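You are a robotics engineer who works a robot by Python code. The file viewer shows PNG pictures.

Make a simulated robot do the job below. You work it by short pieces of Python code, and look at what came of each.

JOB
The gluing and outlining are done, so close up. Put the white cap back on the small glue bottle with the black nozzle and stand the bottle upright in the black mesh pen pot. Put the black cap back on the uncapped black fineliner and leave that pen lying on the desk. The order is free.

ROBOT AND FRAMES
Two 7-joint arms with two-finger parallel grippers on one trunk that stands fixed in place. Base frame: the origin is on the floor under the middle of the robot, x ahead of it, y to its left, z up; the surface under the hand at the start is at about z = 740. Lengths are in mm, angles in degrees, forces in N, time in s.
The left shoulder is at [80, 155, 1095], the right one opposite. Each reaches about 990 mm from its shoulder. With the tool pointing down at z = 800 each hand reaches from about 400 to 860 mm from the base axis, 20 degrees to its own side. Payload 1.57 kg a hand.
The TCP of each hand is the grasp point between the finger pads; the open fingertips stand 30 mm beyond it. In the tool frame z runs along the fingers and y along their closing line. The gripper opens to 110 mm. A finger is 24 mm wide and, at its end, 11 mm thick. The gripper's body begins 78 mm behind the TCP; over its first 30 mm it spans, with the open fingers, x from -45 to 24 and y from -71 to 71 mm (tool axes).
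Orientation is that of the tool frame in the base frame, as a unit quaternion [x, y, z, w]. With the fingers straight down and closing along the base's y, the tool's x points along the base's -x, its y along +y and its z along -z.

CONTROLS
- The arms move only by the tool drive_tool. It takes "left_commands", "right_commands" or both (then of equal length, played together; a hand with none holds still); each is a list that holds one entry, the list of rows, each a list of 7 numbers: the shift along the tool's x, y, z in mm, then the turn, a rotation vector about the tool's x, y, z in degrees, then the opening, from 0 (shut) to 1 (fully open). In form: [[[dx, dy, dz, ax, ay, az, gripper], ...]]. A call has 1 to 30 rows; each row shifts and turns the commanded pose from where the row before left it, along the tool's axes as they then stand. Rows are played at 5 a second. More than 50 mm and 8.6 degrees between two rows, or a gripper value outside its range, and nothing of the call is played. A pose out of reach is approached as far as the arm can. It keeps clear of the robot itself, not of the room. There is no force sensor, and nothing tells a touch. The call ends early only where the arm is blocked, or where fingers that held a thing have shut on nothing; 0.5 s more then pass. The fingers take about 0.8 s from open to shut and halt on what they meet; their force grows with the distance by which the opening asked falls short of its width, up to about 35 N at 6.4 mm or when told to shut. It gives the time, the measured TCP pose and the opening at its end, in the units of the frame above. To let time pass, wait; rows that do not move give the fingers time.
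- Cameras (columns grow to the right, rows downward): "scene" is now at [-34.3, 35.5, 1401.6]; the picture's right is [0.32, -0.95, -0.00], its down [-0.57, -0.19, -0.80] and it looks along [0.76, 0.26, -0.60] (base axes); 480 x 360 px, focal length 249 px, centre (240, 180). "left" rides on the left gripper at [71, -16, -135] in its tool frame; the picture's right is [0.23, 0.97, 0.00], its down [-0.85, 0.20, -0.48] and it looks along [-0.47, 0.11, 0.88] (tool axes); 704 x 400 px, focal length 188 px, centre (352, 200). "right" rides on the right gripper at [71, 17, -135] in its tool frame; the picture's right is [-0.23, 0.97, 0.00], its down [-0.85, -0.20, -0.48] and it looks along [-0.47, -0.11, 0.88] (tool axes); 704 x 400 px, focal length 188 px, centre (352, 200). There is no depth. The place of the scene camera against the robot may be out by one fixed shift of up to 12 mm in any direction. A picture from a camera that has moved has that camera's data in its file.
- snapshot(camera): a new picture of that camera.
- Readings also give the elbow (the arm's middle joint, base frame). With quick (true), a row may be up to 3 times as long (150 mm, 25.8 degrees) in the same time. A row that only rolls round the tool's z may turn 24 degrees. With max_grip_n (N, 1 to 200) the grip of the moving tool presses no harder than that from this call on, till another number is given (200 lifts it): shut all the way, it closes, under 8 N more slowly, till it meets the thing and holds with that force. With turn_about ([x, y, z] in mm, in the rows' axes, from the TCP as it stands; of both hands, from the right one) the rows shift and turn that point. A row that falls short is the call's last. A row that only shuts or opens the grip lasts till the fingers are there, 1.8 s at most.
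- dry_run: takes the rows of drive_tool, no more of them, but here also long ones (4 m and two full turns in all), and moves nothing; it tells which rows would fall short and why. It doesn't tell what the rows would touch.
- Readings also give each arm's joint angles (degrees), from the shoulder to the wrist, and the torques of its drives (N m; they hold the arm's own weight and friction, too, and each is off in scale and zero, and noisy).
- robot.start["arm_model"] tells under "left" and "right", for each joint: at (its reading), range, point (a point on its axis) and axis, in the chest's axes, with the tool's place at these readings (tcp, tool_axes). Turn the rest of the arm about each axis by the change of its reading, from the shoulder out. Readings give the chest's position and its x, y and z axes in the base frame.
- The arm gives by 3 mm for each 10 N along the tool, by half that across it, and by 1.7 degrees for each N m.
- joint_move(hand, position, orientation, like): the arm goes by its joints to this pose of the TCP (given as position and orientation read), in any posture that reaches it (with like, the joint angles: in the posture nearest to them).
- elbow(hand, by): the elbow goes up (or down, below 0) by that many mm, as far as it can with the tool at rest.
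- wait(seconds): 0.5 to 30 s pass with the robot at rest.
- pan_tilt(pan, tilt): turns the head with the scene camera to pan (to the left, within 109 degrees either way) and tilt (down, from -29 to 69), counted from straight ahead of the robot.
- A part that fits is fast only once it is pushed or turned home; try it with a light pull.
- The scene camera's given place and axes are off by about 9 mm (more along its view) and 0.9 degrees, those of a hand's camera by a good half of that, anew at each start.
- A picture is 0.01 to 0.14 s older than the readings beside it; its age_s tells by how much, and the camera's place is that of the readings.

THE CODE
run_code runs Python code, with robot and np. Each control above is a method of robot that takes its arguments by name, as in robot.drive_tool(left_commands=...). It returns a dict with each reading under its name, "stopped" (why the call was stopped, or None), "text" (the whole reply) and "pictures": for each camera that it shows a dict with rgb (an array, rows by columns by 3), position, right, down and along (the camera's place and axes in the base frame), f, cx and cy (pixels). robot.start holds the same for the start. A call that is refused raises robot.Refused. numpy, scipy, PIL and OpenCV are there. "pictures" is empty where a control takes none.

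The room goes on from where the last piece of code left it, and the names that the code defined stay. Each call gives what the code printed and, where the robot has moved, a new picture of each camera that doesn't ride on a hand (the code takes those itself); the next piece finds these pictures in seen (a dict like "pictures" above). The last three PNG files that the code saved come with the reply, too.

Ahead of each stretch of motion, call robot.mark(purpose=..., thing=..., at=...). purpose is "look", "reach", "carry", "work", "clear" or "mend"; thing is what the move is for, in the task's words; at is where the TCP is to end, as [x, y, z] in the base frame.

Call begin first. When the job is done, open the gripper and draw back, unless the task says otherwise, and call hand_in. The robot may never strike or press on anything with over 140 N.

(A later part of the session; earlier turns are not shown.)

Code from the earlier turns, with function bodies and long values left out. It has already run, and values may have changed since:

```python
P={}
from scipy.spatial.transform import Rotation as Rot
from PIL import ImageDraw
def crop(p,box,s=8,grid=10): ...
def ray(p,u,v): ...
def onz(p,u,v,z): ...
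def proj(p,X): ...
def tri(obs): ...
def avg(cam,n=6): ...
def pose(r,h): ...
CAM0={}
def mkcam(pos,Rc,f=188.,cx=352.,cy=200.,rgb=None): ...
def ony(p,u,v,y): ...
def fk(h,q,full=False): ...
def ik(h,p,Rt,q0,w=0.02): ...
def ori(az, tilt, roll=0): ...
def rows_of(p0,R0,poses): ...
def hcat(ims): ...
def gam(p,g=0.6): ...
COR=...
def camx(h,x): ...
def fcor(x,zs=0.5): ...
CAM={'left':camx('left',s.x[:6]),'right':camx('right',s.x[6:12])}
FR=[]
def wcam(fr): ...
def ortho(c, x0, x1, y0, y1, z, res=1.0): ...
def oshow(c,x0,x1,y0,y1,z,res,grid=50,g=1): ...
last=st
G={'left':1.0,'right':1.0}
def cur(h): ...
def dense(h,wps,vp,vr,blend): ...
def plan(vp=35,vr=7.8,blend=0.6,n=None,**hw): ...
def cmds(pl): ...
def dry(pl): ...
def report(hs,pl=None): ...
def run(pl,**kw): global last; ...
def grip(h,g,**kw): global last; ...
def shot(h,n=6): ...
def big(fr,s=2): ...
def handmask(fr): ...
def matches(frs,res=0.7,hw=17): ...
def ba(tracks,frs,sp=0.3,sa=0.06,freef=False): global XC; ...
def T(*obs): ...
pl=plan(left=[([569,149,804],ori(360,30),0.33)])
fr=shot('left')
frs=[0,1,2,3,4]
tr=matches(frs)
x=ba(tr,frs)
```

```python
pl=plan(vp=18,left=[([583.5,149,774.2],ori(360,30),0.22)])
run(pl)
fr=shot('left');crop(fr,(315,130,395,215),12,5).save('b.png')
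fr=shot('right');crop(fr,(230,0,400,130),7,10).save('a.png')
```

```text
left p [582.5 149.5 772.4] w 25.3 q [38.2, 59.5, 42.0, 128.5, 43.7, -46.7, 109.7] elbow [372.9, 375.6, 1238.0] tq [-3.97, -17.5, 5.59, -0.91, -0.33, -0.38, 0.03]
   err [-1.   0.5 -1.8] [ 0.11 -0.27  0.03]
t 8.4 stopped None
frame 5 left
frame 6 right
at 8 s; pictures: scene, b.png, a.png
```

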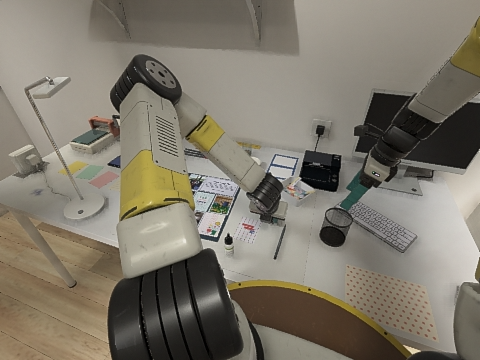

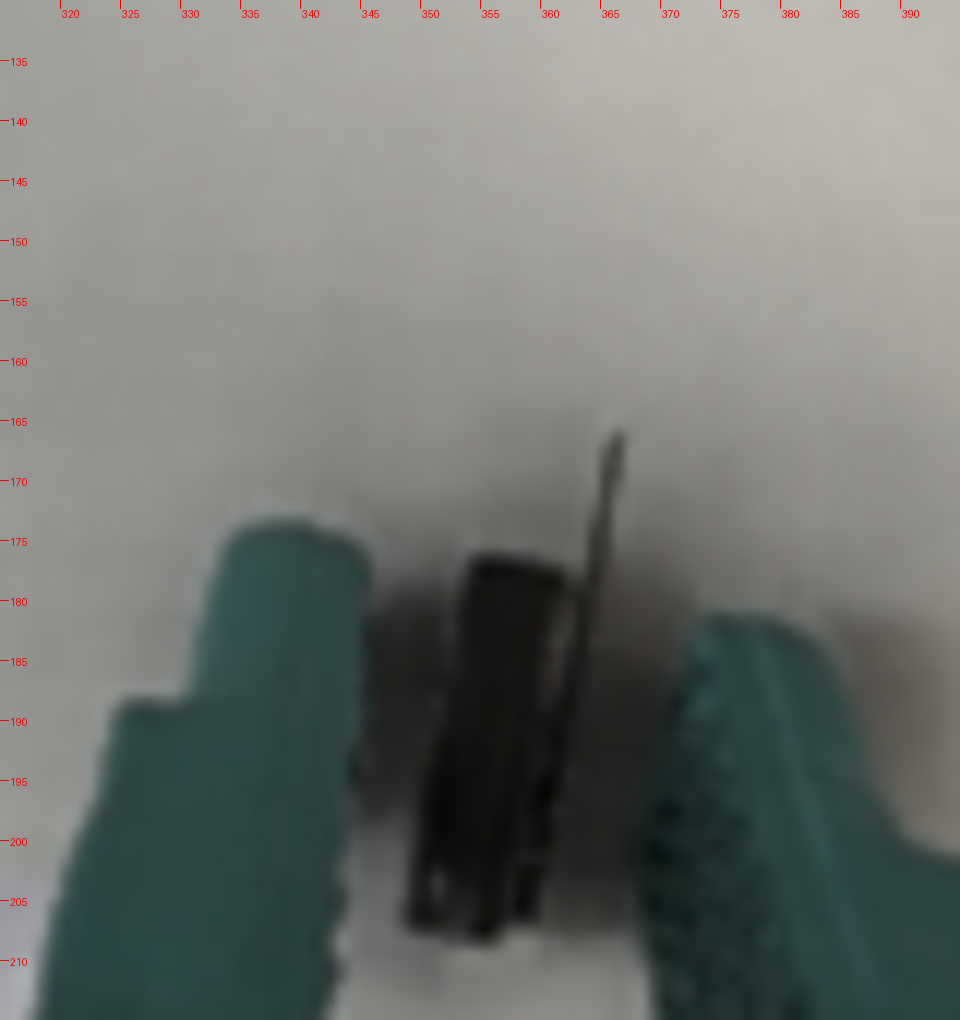

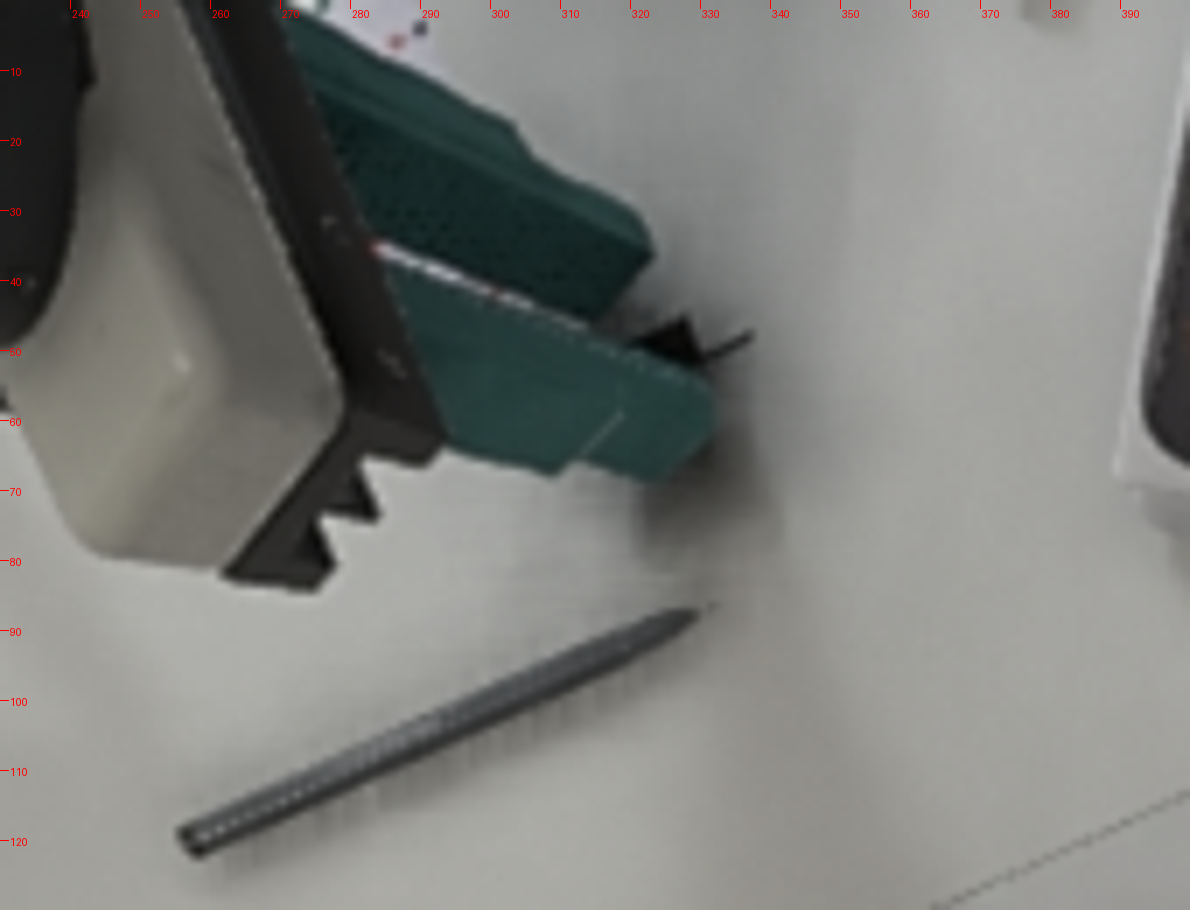

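```python
frs=[0,1,2,3,4,5]
tr=matches(frs);x=ba(tr,frs)
print('clip tip',T((2,314,87.8),(3,337.7,47.4),(1,486.3,85.3),(4,362.9,158),(5,366.5,165.8)))
grip('left',0,max_grip_n=28)
fr=shot('left');hcat([crop(gam(FR[5]),(335,155,385,215),14,5),crop(gam(fr),(335,155,385,215),14,5)]).save('b.png')
fr=shot('right');crop(fr,(280,15,360,85),12,10).save('a.png')
```

```text
n 55 154 [30 34 24 13 32 21] rms 0.061926826673556194 med 0.030645342141809806 cost 45.29297209780803
L [ 2.04 -4.25  2.46  0.1   0.41  0.98] [0.42 0.21 1.02 0.04 0.06 0.07]
R [ 2.97 -0.51  6.4   0.38  0.25 -0.25] [0.54 0.36 1.09 0.07 0.09 0.07]
pad [11.22 30.78  0.63] [0.16 0.76 0.24] z [741.31 743.35 739.14 739.99] [1.08 1.05 1.17 1.19] df [ 0. -0.] [0.01 0.01]
[[ 0.06  0.01  0.12 -0.03 -0.01 -0.  ]
 [-0.1  -0.18 -0.17 -0.05 -0.02  0.07]
 [-0.24 -0.03 -0.03 -0.01  0.04 -0.03]
 [ 0.21  0.08  0.02  0.01 -0.02 -0.05]
 [-0.51  0.03 -0.92  0.02 -0.01  0.07]
 [ 0.58  0.1   0.98 -0.02 -0.   -0.07]]
clip tip (array([622.34, 144.06, 745.28]), array([-0. ,  0.2,  0.1, -0.1, -0. , -0.2, -0.1,  0.6,  0.5, -0.8]))
left p [582.6 149.8 772.7] w 9.4 q [38.2, 59.5, 42.1, 128.4, 44.0, -46.7, 109.9] elbow [372.9, 375.6, 1238.0] tq [-4.44, -16.64, 5.69, 0.2, -0.12, -0.08, 0.12]
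t 9.3 stopped None
frame 7 left
frame 8 right
at 9 s; pictures: scene, b.png, a.png
```

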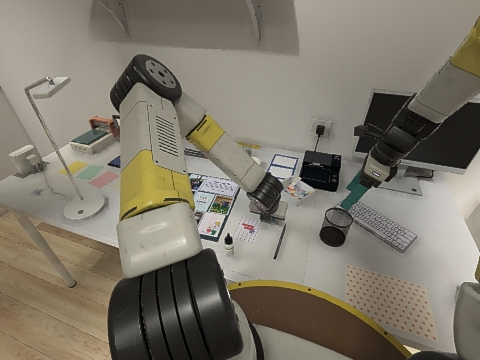

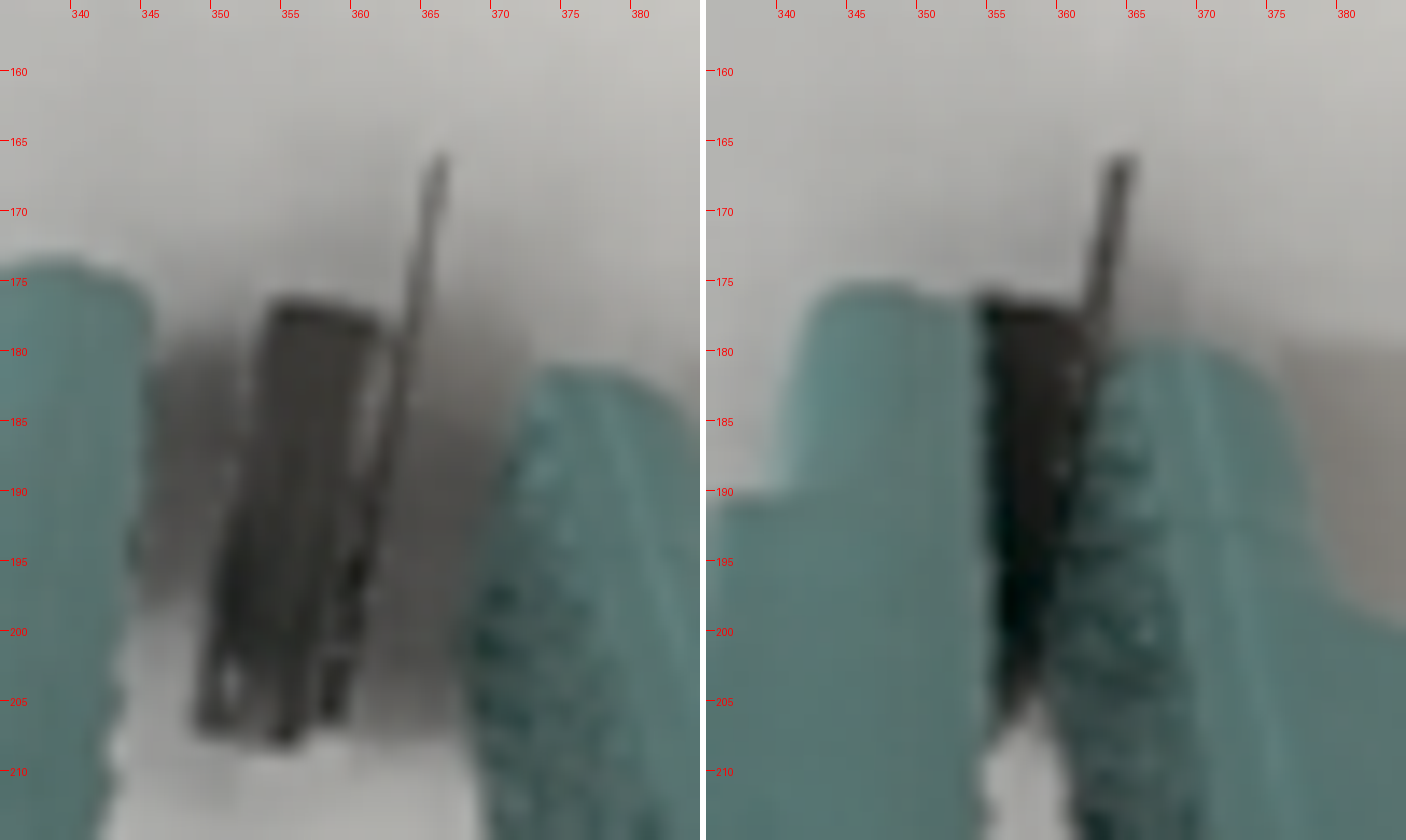

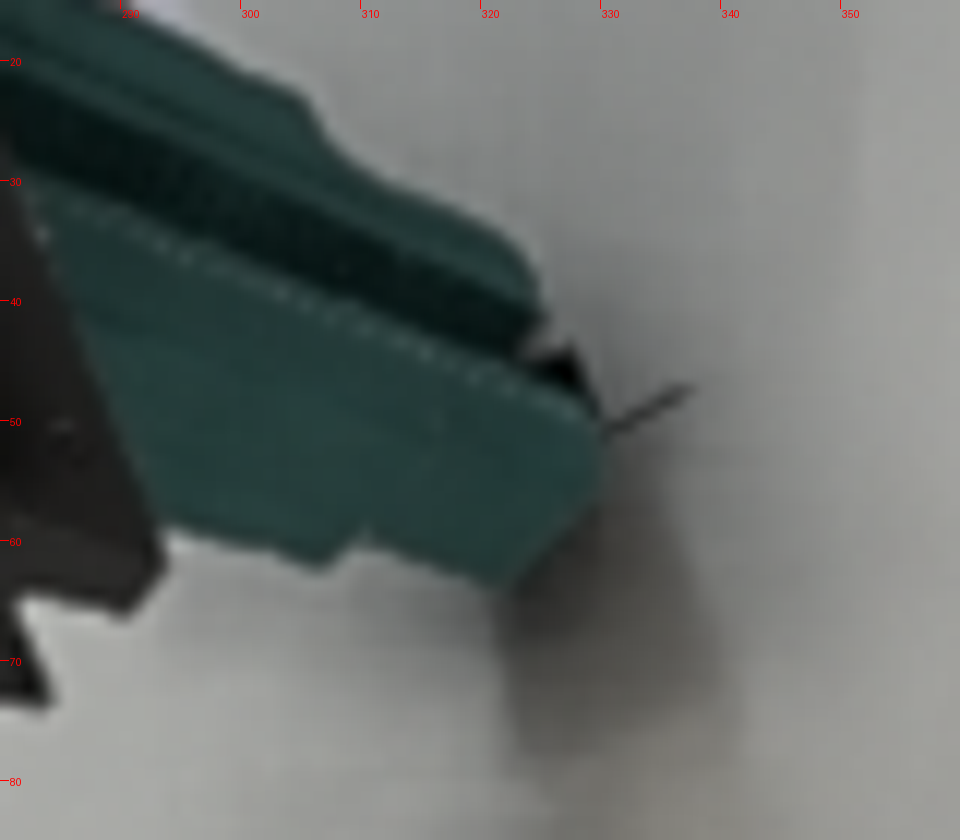

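```python
for i,fr in enumerate(FR):
    if 'raw' in fr:
        c=fr['raw'];Rc=Rot.from_matrix(np.array([c['right'],c['down'],c['along']]).T);Rt=Rc*CAM0[fr['h']][1].inv()
        print(i,c['position']-Rt.apply(CAM0[fr['h']][0])-fr['p'],np.degrees((Rt*fr['R'].inv()).as_rotvec()))
frs=[0,1,2,3,4,5,7]
tr=matches(frs);x=ba(tr,frs,sp=0.9,sa=0.12)
print('pen tip',T((2,343,68),(3,332.5,86.2),(1,459.8,73.2)))
print('pen end',T((2,419.8,115.8),(3,256.2,120.5),(0,231.5,112.7)))
```

```text
2 [ 0.18 -0.97 -2.23] [0.11 0.06 0.03]
3 [0.55 1.22 1.43] [-0.21  0.    0.04]
4 [-0.41 -0.4  -2.86] [ 0.09 -0.09  0.03]
5 [ 2.03 -0.02 -0.85] [-0.   -0.04 -0.1 ]
6 [0.58 1.11 1.43] [-0.23  0.01 -0.03]
7 [ 2.02  0.04 -0.84] [ 0.07 -0.1   0.17]
8 [0.63 1.11 1.43] [-0.21  0.01  0.05]
n 57 184 [32 32 22 13 35 25 25] rms 0.05843286098259164 med 0.024346697985919263 cost 31.755413749769673
L [ 1.85 -4.23  2.08  0.13  0.45  0.92] [0.54 0.3  1.46 0.07 0.08 0.11]
R [ 3.05 -0.6   5.72  0.34  0.19 -0.21] [0.66 0.48 1.46 0.12 0.13 0.12]
pad [11.21 30.15  0.59] [0.17 1.16 0.3 ] z [741.01 743.33 739.2  739.99] [1.57 1.56 1.65 1.67] df [0. 0.] [0.01 0.01]
[[-0.11  0.08  0.1  -0.01  0.   -0.03]
 [-0.5  -0.51 -0.77 -0.06 -0.01  0.12]
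 [-0.5   0.08 -0.13 -0.02  0.03 -0.09]
 [ 0.19  0.07  0.07  0.01  0.01 -0.03]
 [-0.47  0.1  -1.03  0.01 -0.01  0.03]
 [ 0.73  0.12  0.91 -0.04  0.03 -0.11]
 [ 0.65  0.07  0.85  0.02 -0.04  0.14]]
pen tip (array([592.48,  95.13, 745.39]), array([ 0.7,  0.2,  0.4, -0.7, -0.2,  0.2]))
pen end (array([441.96,  98.69, 745.08]), array([ 0.6,  0.5,  0.6, -0.1, -0.2,  0.2]))
at 9 s; pictures: none, as the robot has not moved
```

```python
NOM={'left':np.array([70.8,-16.4,-135.2]),'right':np.array([70.8,16.55,-135.2])}
def comp(C,a,b): # apply the relative move a->b to C
    return C[0]+C[1].apply(a[1].inv().apply(np.array(b[0])-a[0])),C[1]*a[1].inv()*b[1]
def snap_pose(fr):
    c=fr['raw'];Rc=Rot.from_matrix(np.array([c['right'],c['down'],c['along']]).T);Rt=Rc*CAM0[fr['h']][1].inv()
    return c['position']-Rt.apply(NOM[fr['h']]),Rt
FR[0]['raw']=P['left'];FR[1]['raw']=P['right']
for fr in FR: fr['read']=(fr['p'],fr['R'])
FR[0]['cmd']=FR[0]['read'];FR[1]['cmd']=FR[1]['read']
FR[2]['cmd']=(np.array([505,255,935.]),ori(285,17))
for i in (3,6,8):FR[i]['cmd']=(np.array([580,-70,950.]),ori(80,17))
FR[4]['cmd']=comp(FR[2]['cmd'],FR[2]['read'],([569,149,804],ori(360,30)))
FR[5]['cmd']=FR[7]['cmd']=comp(FR[4]['cmd'],FR[4]['read'],([583.5,149,774.2],ori(360,30)))
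def dv(a,b): return np.r_[a[0]-b[0],np.degrees((a[1]*b[1].inv()).as_rotvec())]
for i,fr in enumerate(FR): print(i,fr['h'],fr['cmd'][0],dv(fr['read'],fr['cmd']),dv(snap_pose(fr),fr['cmd']))
```

```text
0 left [ 437.4  360.1 1042.1] [0. 0. 0. 0. 0. 0.] [ 0.1 -0.   1.3  0.   0.   0. ]
1 right [ 661.8 -119.5 1030.5] [0. 0. 0. 0. 0. 0.] [ 0.5  -0.29  1.16  0.   -0.   -0.  ]
2 left [505. 255. 935.] [ 0.    0.3   2.   -0.08  0.11  0.11] [ 0.06 -0.21  0.99  0.03  0.17  0.13]
3 right [580. -70. 950.] [-2.2  -0.8  -0.6  -0.18  0.03 -0.  ] [-2.08 -0.32  1.8  -0.4   0.04  0.04]
4 left [569.06 148.78 801.97] [-0.56 -0.28  3.73 -0.16  0.2  -0.04] [-1.71 -0.68  1.94 -0.08  0.11 -0.  ]
5 left [584.17 149.38 770.52] [-1.67  0.12  1.88 -0.05 -0.07 -0.01] [-0.39  0.1   2.1  -0.06 -0.11 -0.1 ]
6 right [580. -70. 950.] [-2.3  -0.9  -0.2  -0.17  0.02  0.07] [-2.15 -0.54  2.2  -0.4   0.03  0.04]
7 left [584.17 149.38 770.52] [-1.57  0.42  2.18 -0.19  0.07  0.08] [-0.29  0.46  2.41 -0.13 -0.03  0.25]
8 right [580. -70. 950.] [-2.1  -0.9  -0.3  -0.18  0.03 -0.  ] [-1.89 -0.54  2.1  -0.4   0.05  0.05]
at 9 s; pictures: none, as the robot has not moved
```

```python
OFF0={'left':np.array([-0.8,0,1.9]),'right':np.array([-1.1,-0.4,0.6])}
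def fuse(fr,k=0.25):
    d=k*(dv(fr['read'],fr['cmd'])+dv(snap_pose(fr),fr['cmd']))/2
    fr['p']=fr['cmd'][0]+d[:3];fr['R']=Rot.from_rotvec(np.radians(d[3:]))*fr['cmd'][1]
for fr in FR:
    fr['cmd']=(fr['cmd'][0]+OFF0[fr['h']],fr['cmd'][1]);fuse(fr)
CMD={'left':FR[7]['cmd'],'right':FR[8]['cmd']}
def cur(h): return CMD[h]
def report(hs,pl=None):
    for h in hs:
        print(h,'cmd',CMD[h][0],'read-cmd',dv(pose(last,h),CMD[h]),'w',last[h+'_gripper_width'],'\n   q',last[h+'_joint angles'],'elbow',last[h+'_elbow'],'tq',last[h+'_joint torques'])
    print('t',last['time_s'],'stopped',last['stopped'])
    if last['stopped']:print(last['text'])
def run(pl,**kw):
    global last
    last=robot.drive_tool(**cmds(pl),**kw)
    for h in pl:G[h]=pl[h][-1][2];CMD[h]=pl[h][-1][:2]
    report(pl.keys())
def shot(h,n=6):
    p=avg(h,n);fr=dict(h=h,cmd=CMD[h],read=pose(last,h),rgb=p['rgb'],w=last[h+'_gripper_width'],raw=p);fuse(fr);FR.append(fr)
    print('frame',len(FR)-1,h,'snap-cmd',dv(snap_pose(fr),fr['cmd']));return fr
pl=plan(left=[(CMD['left'][0]+[0,0,30],ori(360,30),0),([570,250,870],ori(270,30),0)],
        right=[([540,10,905],ori(40,24),0.5),([497,97.4,803],ori(-1.4,30),0.3)])
dry(pl)
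robot.mark(purpose='reach',thing='uncapped black fineliner',at=[511,97,773])
run(pl)
fr=shot('left');crop(gam(fr),(335,155,385,215),14,5).save('b.png')
fr=shot('right');big(fr).save('a.png');oshow(wcam(fr),490,600,75,120,745.3,0.1,5).save('c.png')
frs=[0,1,2,3,4,5,9,10]
tr=matches(frs);x=ba(tr,frs,sp=0.5,sa=0.1)
```

```text
15 rows: every row is in reach
left cmd [570. 250. 870.] read-cmd [-0.4   0.9   1.1   0.    0.04  0.16] w 9.1 
   q [33.4, 41.5, 13.0, 100.8, 14.4, 47.5, 56.7] elbow [324.9, 345.9, 1335.3] tq [-5.13, -20.4, 3.39, -3.83, 0.56, 0.28, 0.13]
right cmd [497.   97.4 803. ] read-cmd [-0.   -1.5   0.6   0.07 -0.13  0.23] w 32.7 
   q [-16.8, 53.3, 25.1, 128.3, 63.3, -47.7, 143.5] elbow [394.6, -79.3, 1315.8] tq [-3.11, -16.9, 2.2, -0.64, -0.66, -0.55, 0.13]
t 13.0 stopped None
frame 9 left snap-cmd [ 0.97  0.07  0.64 -0.02  0.1   0.33]
frame 10 right snap-cmd [ 0.85 -1.14  0.19 -0.1  -0.01  0.2 ]
n 71 221 [43 33 25 14 30 22  3 51] rms 0.061463361327920525 med 0.02956263973455009 cost 39.88639432171257
L [ 2.2  -4.54  1.    0.05  0.39  0.89] [0.44 0.26 1.06 0.06 0.07 0.09]
R [ 2.91 -0.49  5.31  0.42  0.17 -0.27] [0.46 0.31 1.05 0.07 0.07 0.09]
pad [11.23 29.34  0.61] [0.16 0.76 0.26] z [741.52 743.69 739.58 740.82] [1.05 1.07 1.15 1.21] df [0. 0.] [0.01 0.01]
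[[ 0.02  0.18 -0.54  0.    0.07 -0.05]
 [-0.17 -0.41 -0.37 -0.01 -0.02  0.04]
 [-0.03  0.02 -0.04 -0.02  0.01 -0.03]
 [ 0.04 -0.24 -0.24 -0.09  0.   -0.03]
 [ 0.22 -0.01  0.27 -0.03  0.11 -0.  ]
 [ 0.3   0.24  0.51  0.02 -0.07 -0.11]
 [-0.27  0.34  0.2   0.02  0.03  0.15]
 [-0.12 -0.13  0.2   0.03 -0.1   0.08]]
at 13 s; pictures: scene, b.png, a.png, c.png
```

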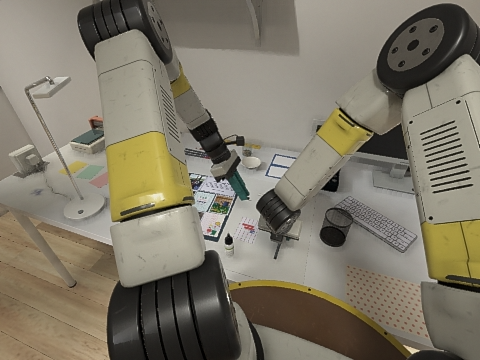

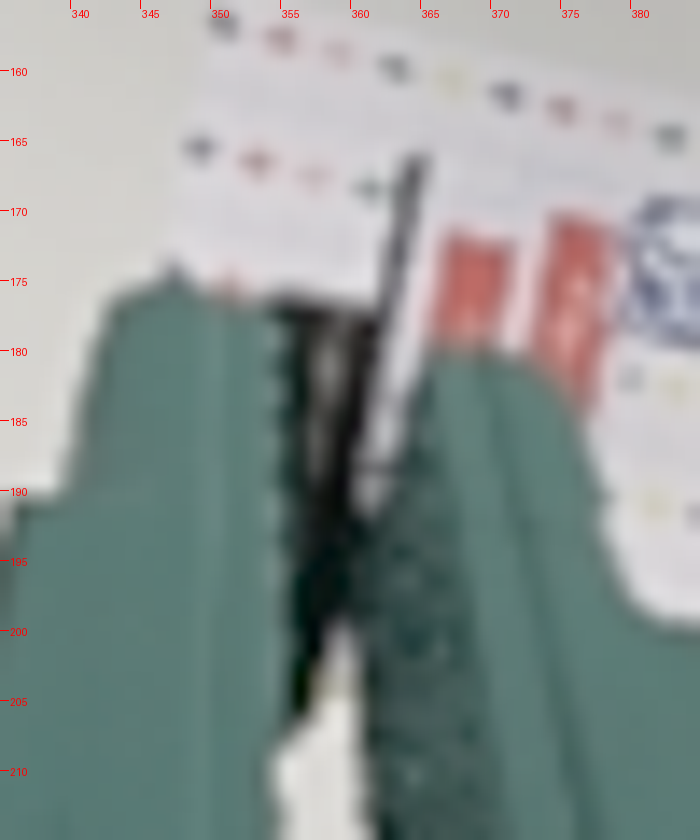

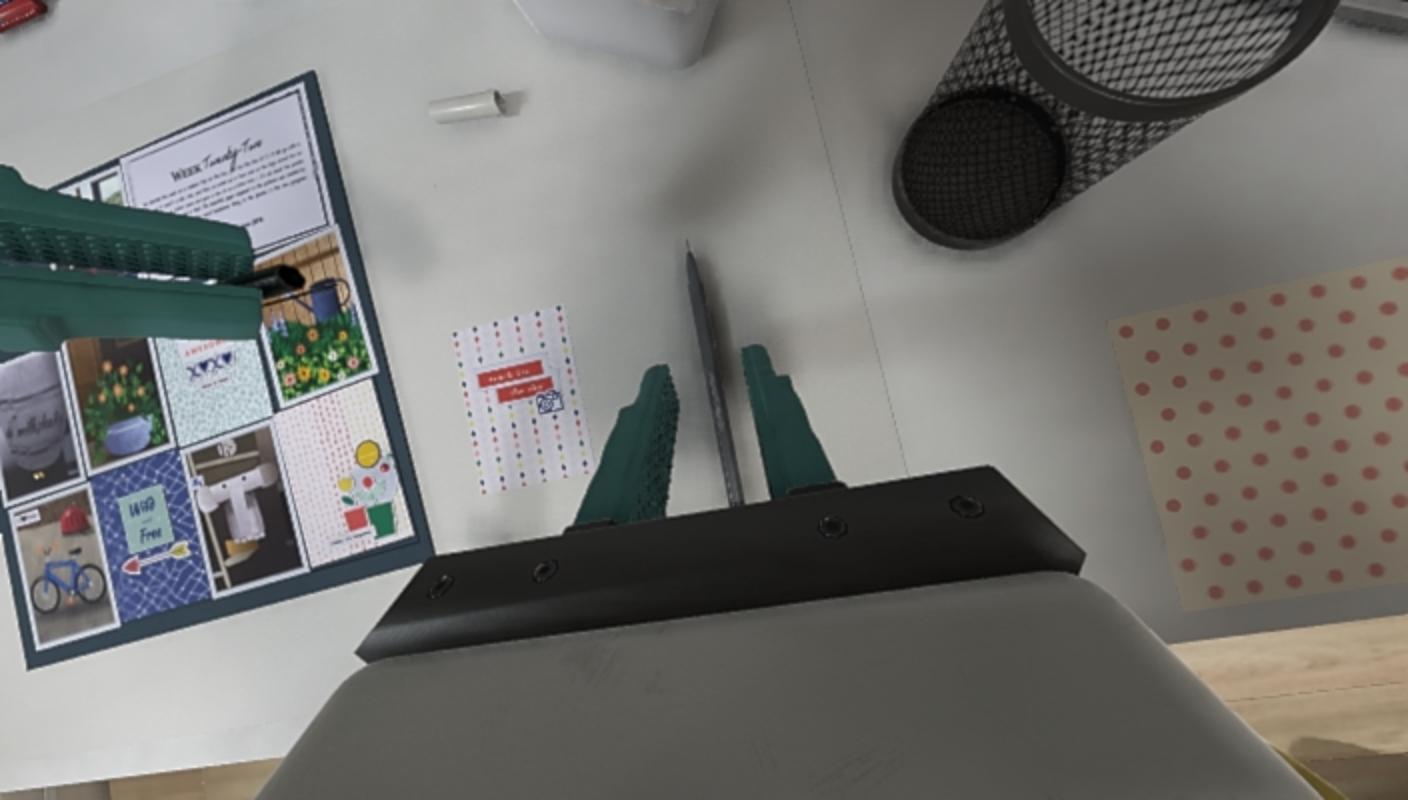

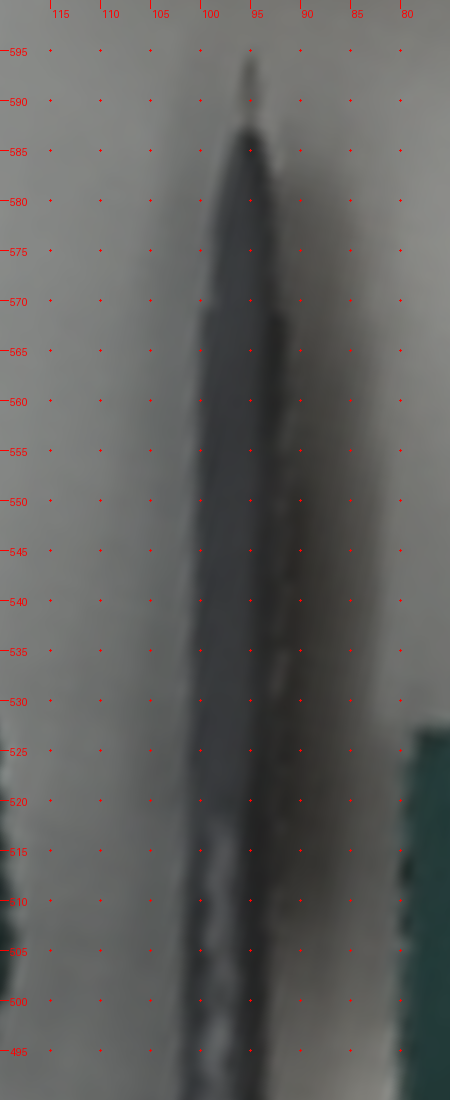

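```python
crop(gam(FR[10],0.5),(110,110,185,175),14,5).save('c.png')
print('pen tip',T((2,343,68),(3,332.5,86.2),(1,459.8,73.2)))
run(plan(vp=18,right=[([512,97.2,773.0],ori(-1.5,30),0.2)]))
f1=shot('right')
grip('right',0,max_grip_n=28)
f2=shot('right')
hcat([crop(gam(f1),(320,105,385,225),9,5),crop(gam(f2),(320,105,385,225),9,5)]).save('a.png')
crop(gam(f2,0.5),(0,110,110,215),9,10).save('b.png')
```

```text
pen tip (array([592.15,  95.29, 745.64]), array([ 0.5,  0.2,  0.2, -0. ,  0.2,  0.3]))
right cmd [512.   97.2 773. ] read-cmd [-1.7  -0.4   0.6  -0.14  0.09  0.27] w 22.1 
   q [-16.3, 57.8, 23.5, 124.9, 60.2, -47.7, 143.9] elbow [412.8, -74.0, 1289.1] tq [-2.34, -15.47, 1.38, -1.24, -0.46, -0.61, 0.2]
t 14.1 stopped None
frame 11 right snap-cmd [-0.1   0.84  0.74 -0.14  0.27  0.32]
right cmd [512.   97.2 773. ] read-cmd [-1.   -1.2   0.5   0.08  0.09 -0.14] w 7.9 
   q [-16.1, 57.8, 23.5, 124.9, 60.0, -47.8, 144.4] elbow [411.3, -71.1, 1288.1] tq [-3.03, -15.22, 1.71, -2.42, -0.35, -0.62, 0.19]
t 14.9 stopped None
frame 12 right snap-cmd [-0.31  0.19  3.4  -0.03  0.02 -0.06]
at 15 s; pictures: scene, c.png, a.png, b.png
```

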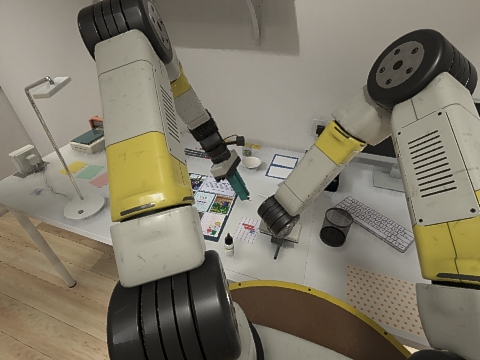

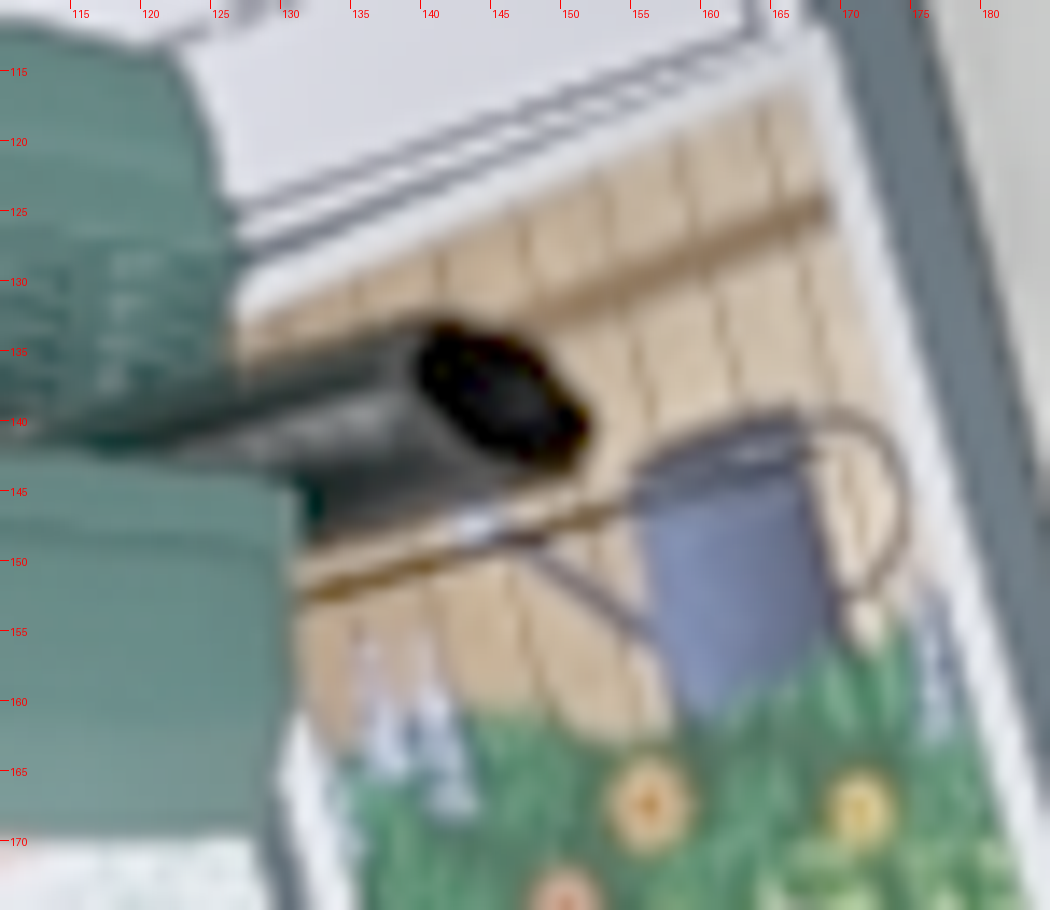

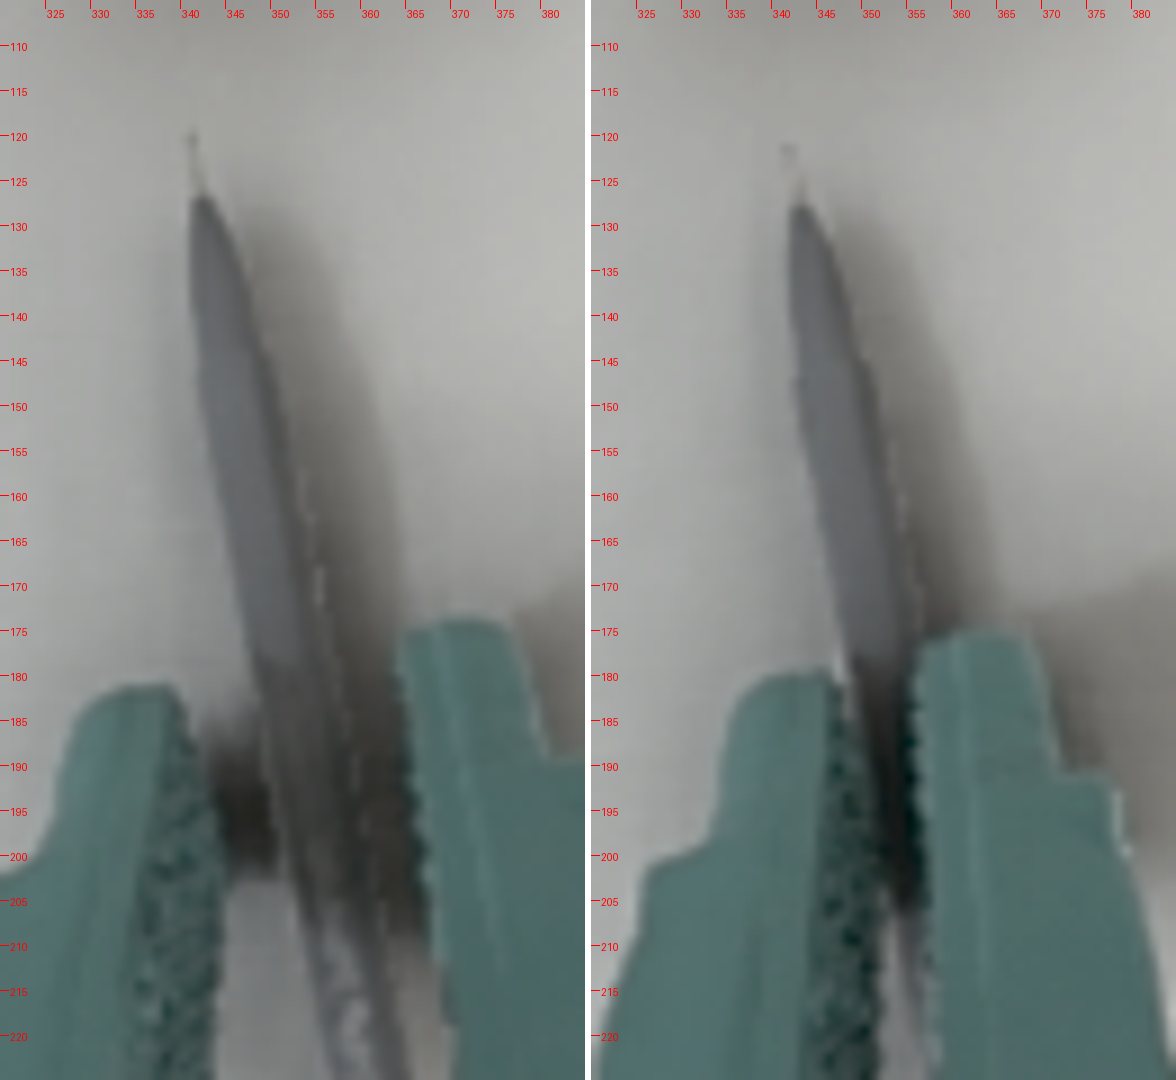

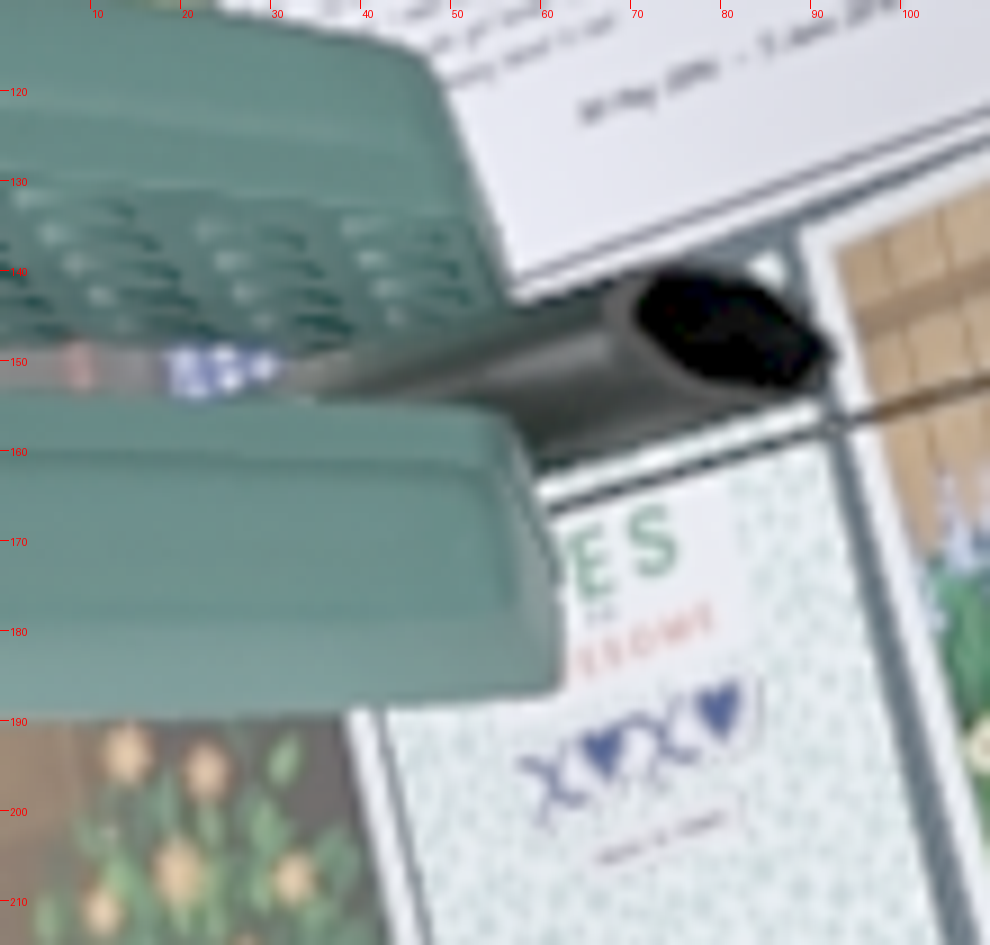

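```python
print('mouth',T((10,145.3,138.3),(12,80.3,147),(9,357.8,176.8)))
print('mouth',T((10,145.3,138.3),(9,357.8,176.8)))
def totool(fr,X): return fr['R'].inv().apply(np.array(X)-fr['p'])
def toworld(C,x): return C[0]+C[1].apply(x)
m7=totool(FR[7],[609.8,150.2,745.5]);print(m7,toworld((FR[9]['p'],FR[9]['R']),m7),onz(wcam(FR[7]),357.8,176.8,745.5))
print('cone end before',onz(wcam(FR[11]),342.4,126.5,745.3),'after',onz(wcam(FR[12]),343.2,127.5,745.3),'tip',onz(wcam(FR[12]),341.9,120.8,745.3))
AX=np.array([np.cos(np.radians(30)),0,.5])
tipT=totool(FR[11],[594.3,95.0,745.3]);tipT[1]=0;print(tipT)
mouthT=totool(FR[9],T((10,145.3,138.3),(9,357.8,176.8))[0]);print(mouthT)
J=np.array([600,175,835.])
RL=ori(270,30);RR=ori(90,30,-25)
pL=J-RL.apply(mouthT);pR=J+[0,-18,0]-RR.apply(tipT);print(pL,pR)
pl=plan(left=[(CMD['left'][0],RL,0),(pL,RL,0)],right=[(CMD['right'][0]+[0,-3,30],ori(5,30),0),(pR,RR,0)])
dry(pl)
for a,b in zip(pl['left'],pl['right']):
    print(toworld(b,tipT)-toworld(a,mouthT),np.linalg.norm(toworld(a,[76,-18,-145])-toworld(b,[76,18,-145])))
```

```text
mouth (array([571.03, 224.06, 842.98]), array([-0.4, -0.1,  0.6, -0.2,  0.2,  0.1]))
mouth (array([571.11, 224.01, 842.78]), array([ 0. , -0.1,  0.1,  0. ]))
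[ 9.28 -0.62 36.66] [570.71 223.75 843.11] [609.52 150.7  745.5 ]
cone end before [587.98  95.48 745.3 ] after [587.06  94.67 745.3 ] tip [593.77  94.5  745.3 ]
[57.61  0.   65.37]
[ 8.89 -1.02 36.82]
[598.98 201.11 862.44] [588.25  74.42 860.2 ]
15 rows: every row is in reach
[  23.29 -126.14  -90.07] 215.27241084980278
[  23.07 -117.97  -71.8 ] 207.15419866954454
[  24.96 -106.81  -59.16] 199.28713797128404
[ 27.06 -95.62 -51.75] 192.7080314638798
[ 28.11 -84.67 -44.97] 186.80623149767789
[ 28.09 -74.12 -38.52] 181.57003726036558
[ 27.05 -64.09 -32.43] 177.01121008979212
[ 25.08 -54.73 -26.7 ] 173.12818132885332
[ 22.27 -46.15 -21.35] 169.90583880418475
[ 18.74 -38.44 -16.37] 167.31617482104267
[ 14.61 -31.71 -11.76] 165.3196616067492
[ 10.02 -26.02  -7.5 ] 163.86731312815982
[  5.09 -21.43  -3.59] 162.9033702749671
[  1.28 -18.75  -0.87] 162.46586833354957
[  0. -18.  -0.] 162.36879543382545
at 15 s; pictures: scene
```

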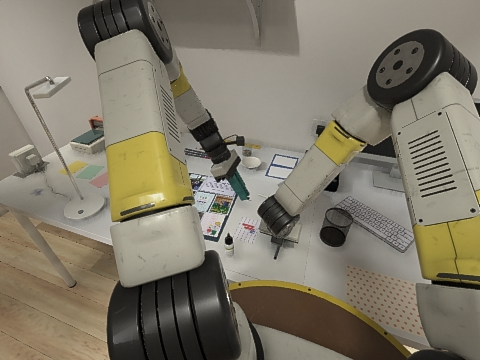

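```python
J=np.array([600,185,850.])
pL=J-RL.apply(mouthT);pR=J+[0,-16,0]-RR.apply(tipT)
pl=plan(left=[(pL,RL,0)],right=[(CMD['right'][0]+[0,-2,25],ori(2,30),0),(pR,RR,0)])
dry(pl)
robot.mark(purpose='carry',thing='uncapped black fineliner',at=[float(v) for v in pR])
run(pl)
fl=shot('left');frr=shot('right')
def view(fr,X,hw=(30,45),s=12,g=0.7,marks=()):
    c=wcam(fr);u=proj(c,X).astype(int);box=(u[0]-hw[0],u[1]-hw[1],u[0]+hw[0],u[1]+hw[1]);im=crop(gam(fr,g),box,s,5);d=ImageDraw.Draw(im)
    for m in marks:
        q=(proj(c,m)-box[:2])*s;d.ellipse([q[0]-2,q[1]-2,q[0]+2,q[1]+2],fill='yellow')
    return im
def penpts(): return [toworld(CMD['right'],tipT-AX*d) for d in (0,7,25.5,50)]+[toworld(CMD['left'],mouthT)]
hcat([view(f,J+[0,-20,0],marks=penpts()) for f in (fl,frr)]).save('a.png')
big(fl).save('b.png');big(frr).save('c.png')
```

```text
15 rows: every row is in reach
left cmd [598.98 211.11 877.44] read-cmd [-0.38 -0.11 -0.74  0.    0.08  0.31] w 9.1 
   q [28.1, 42.6, 13.1, 98.2, 15.1, 47.2, 61.4] elbow [343.2, 323.8, 1332.0] tq [-5.38, -21.27, 3.46, -4.57, 0.59, 0.24, 0.17]
right cmd [588.25  86.42 875.2 ] read-cmd [-1.35 -1.32 -0.4  -0.12 -0.04  0.03] w 7.9 
   q [5.4, 43.7, 25.1, 121.2, -4.6, -8.6, 95.2] elbow [376.3, -208.1, 1348.6] tq [-3.12, -15.15, 2.37, -3.54, -0.35, -0.67, 0.23]
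t 18.2 stopped None
frame 13 left snap-cmd [-0.97 -1.8  -1.1  -0.04  0.08  0.34]
frame 14 right snap-cmd [ 0.01  0.43  0.81 -0.03 -0.13  0.05]
at 18 s; pictures: scene, a.png, b.png, c.png
```

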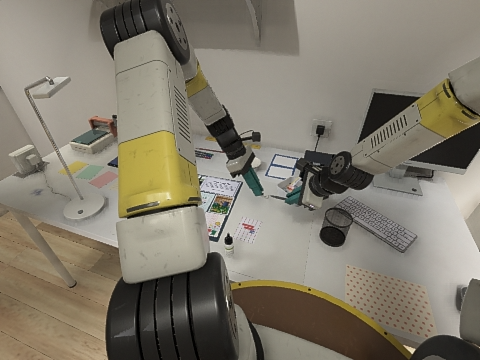

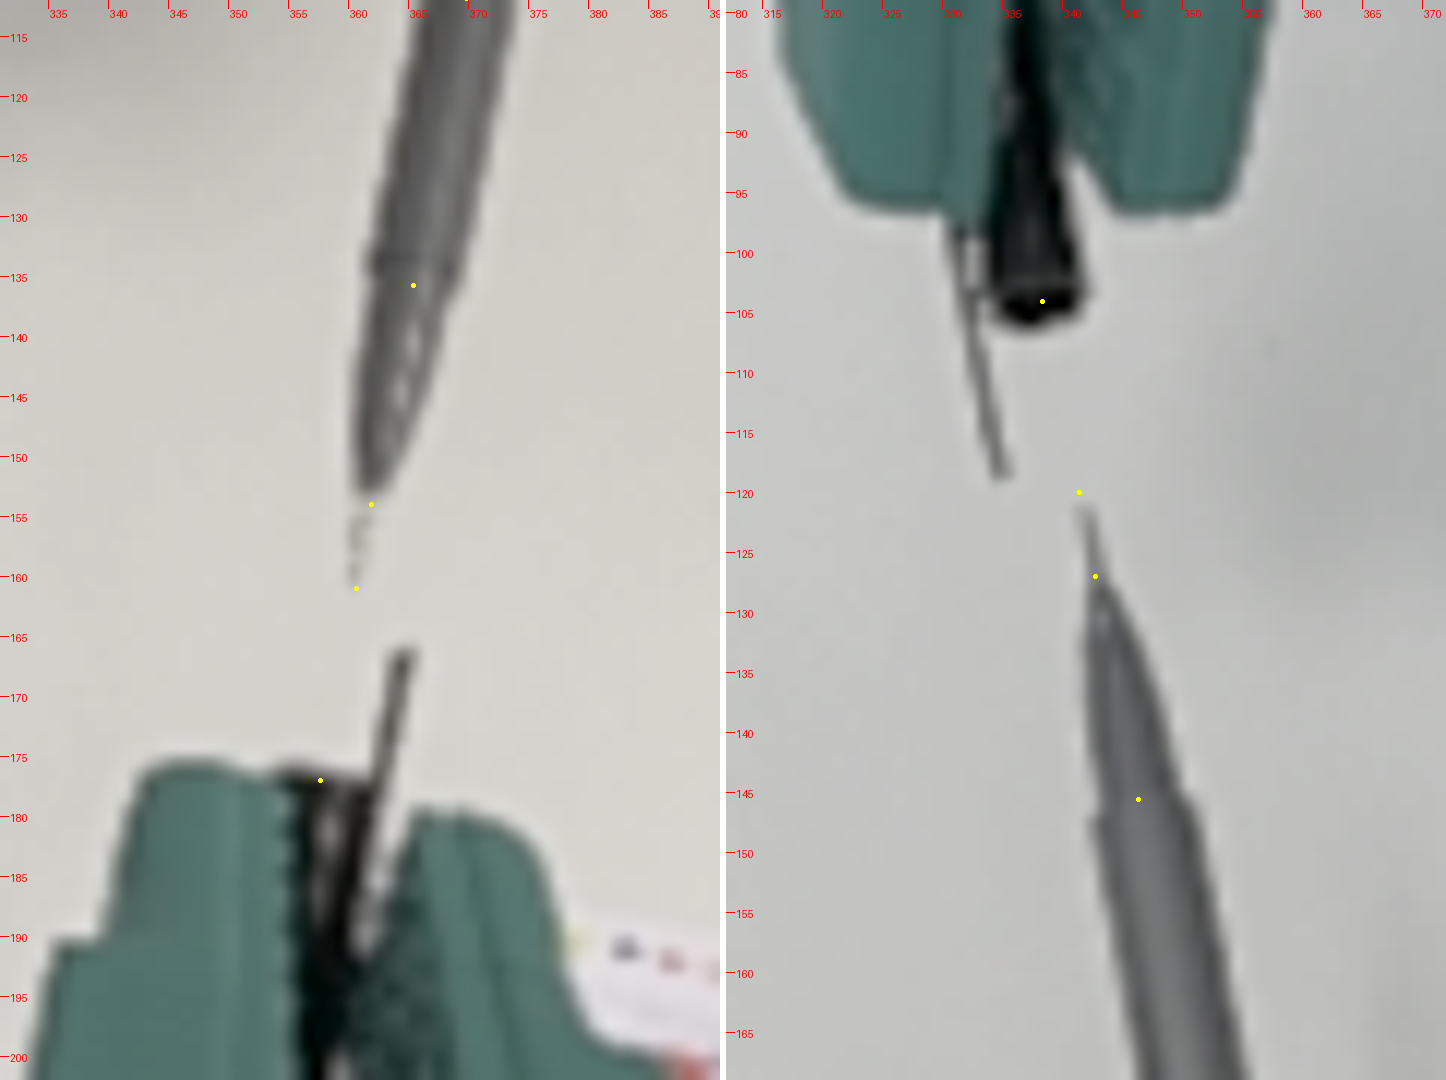

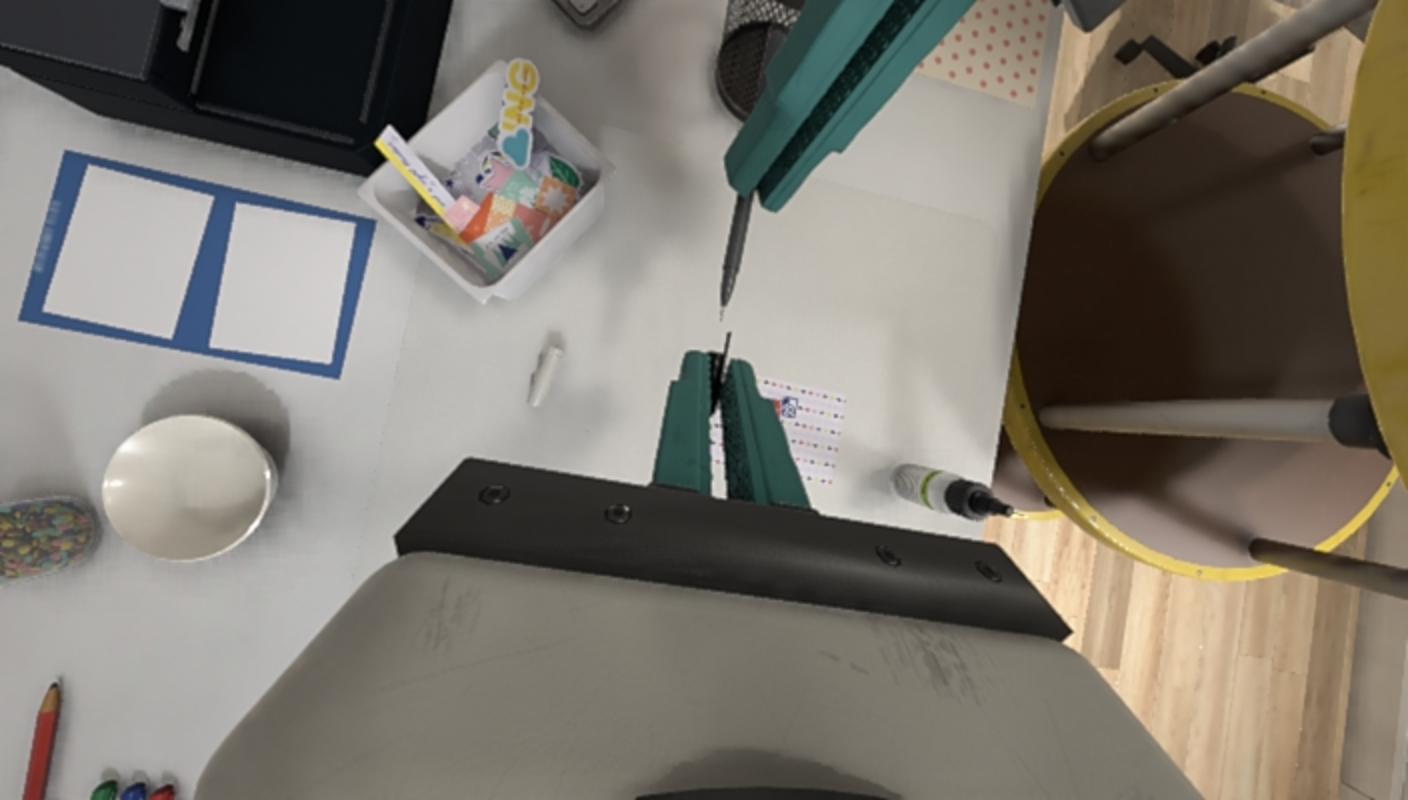

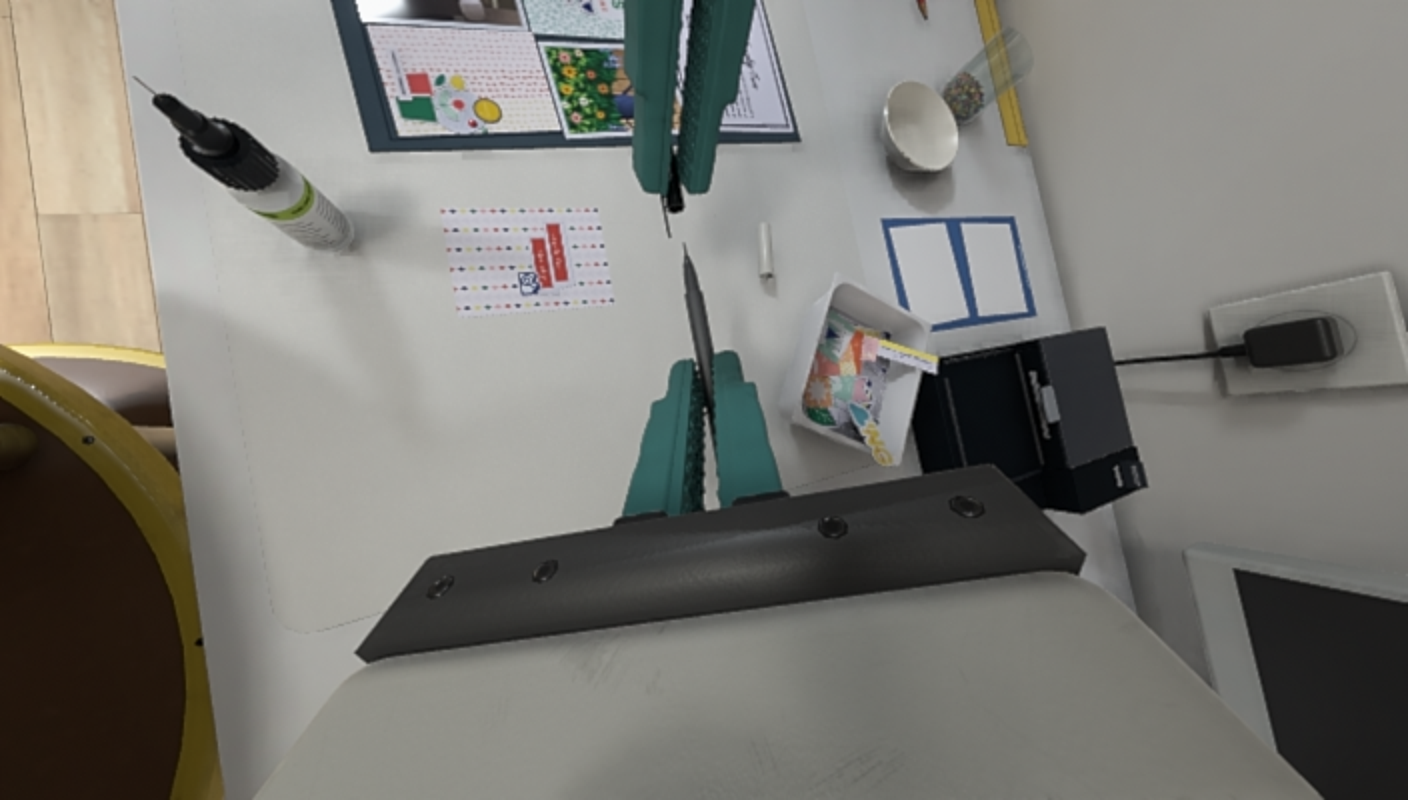

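```python
for n,a,b in [('tip',(360.5,160.7),(341.8,120.9)),('cone',(361.9,153.2),(343.1,127.6)),('sh',(365.6,135.5),(346.9,146.3)),('mouth',(357.8,176.8),(337.8,104.2)),('clip',(364.7,165.9),(335.1,119))]:
    print(n,T((13,*a),(14,*b)))
def line3(a,b):
    ns=[];os_=[]
    for i,p,q in (a,b):
        c=wcam(FR[i]);n=np.cross(ray(c,*p)[1],ray(c,*q)[1]);ns.append(n/np.linalg.norm(n))
    d=np.cross(*ns);return d/np.linalg.norm(d)
print('clip dir',line3((13,(364.7,166.3),(361.2,185)),(14,(335.1,118.7),(330.8,98)))*57.3)
hcat([oshow(wcam(FR[i]),588,612,115,205,850,0.08,5,0.7).rotate(-90,expand=True) for i in (13,14)]).save('a.png')
crop(FR[14],(60,30,190,135),10).save('b.png')
crop(FR[13],(435,220,535,275),12).save('c.png')
```

```text
tip (array([600.29, 168.49, 849.39]), array([-0.1, -0.1, -0.1, -0.1]))
cone (array([600.19, 161.28, 850.2 ]), array([0.1, 0.1, 0.1, 0. ]))
sh (array([600.13, 142.97, 849.94]), array([-0.2, -0.2, -0.3, -0.1]))
mouth (array([599.68, 184.88, 849.81]), array([0.2, 0.2, 0.3, 0.1]))
clip (array([594.87, 172.01, 846.59]), array([-0.1, -0.1, -0.1, -0.1]))
clip dir [  0.23 -57.26   2.14]
at 18 s; pictures: a.png, b.png, c.png
```

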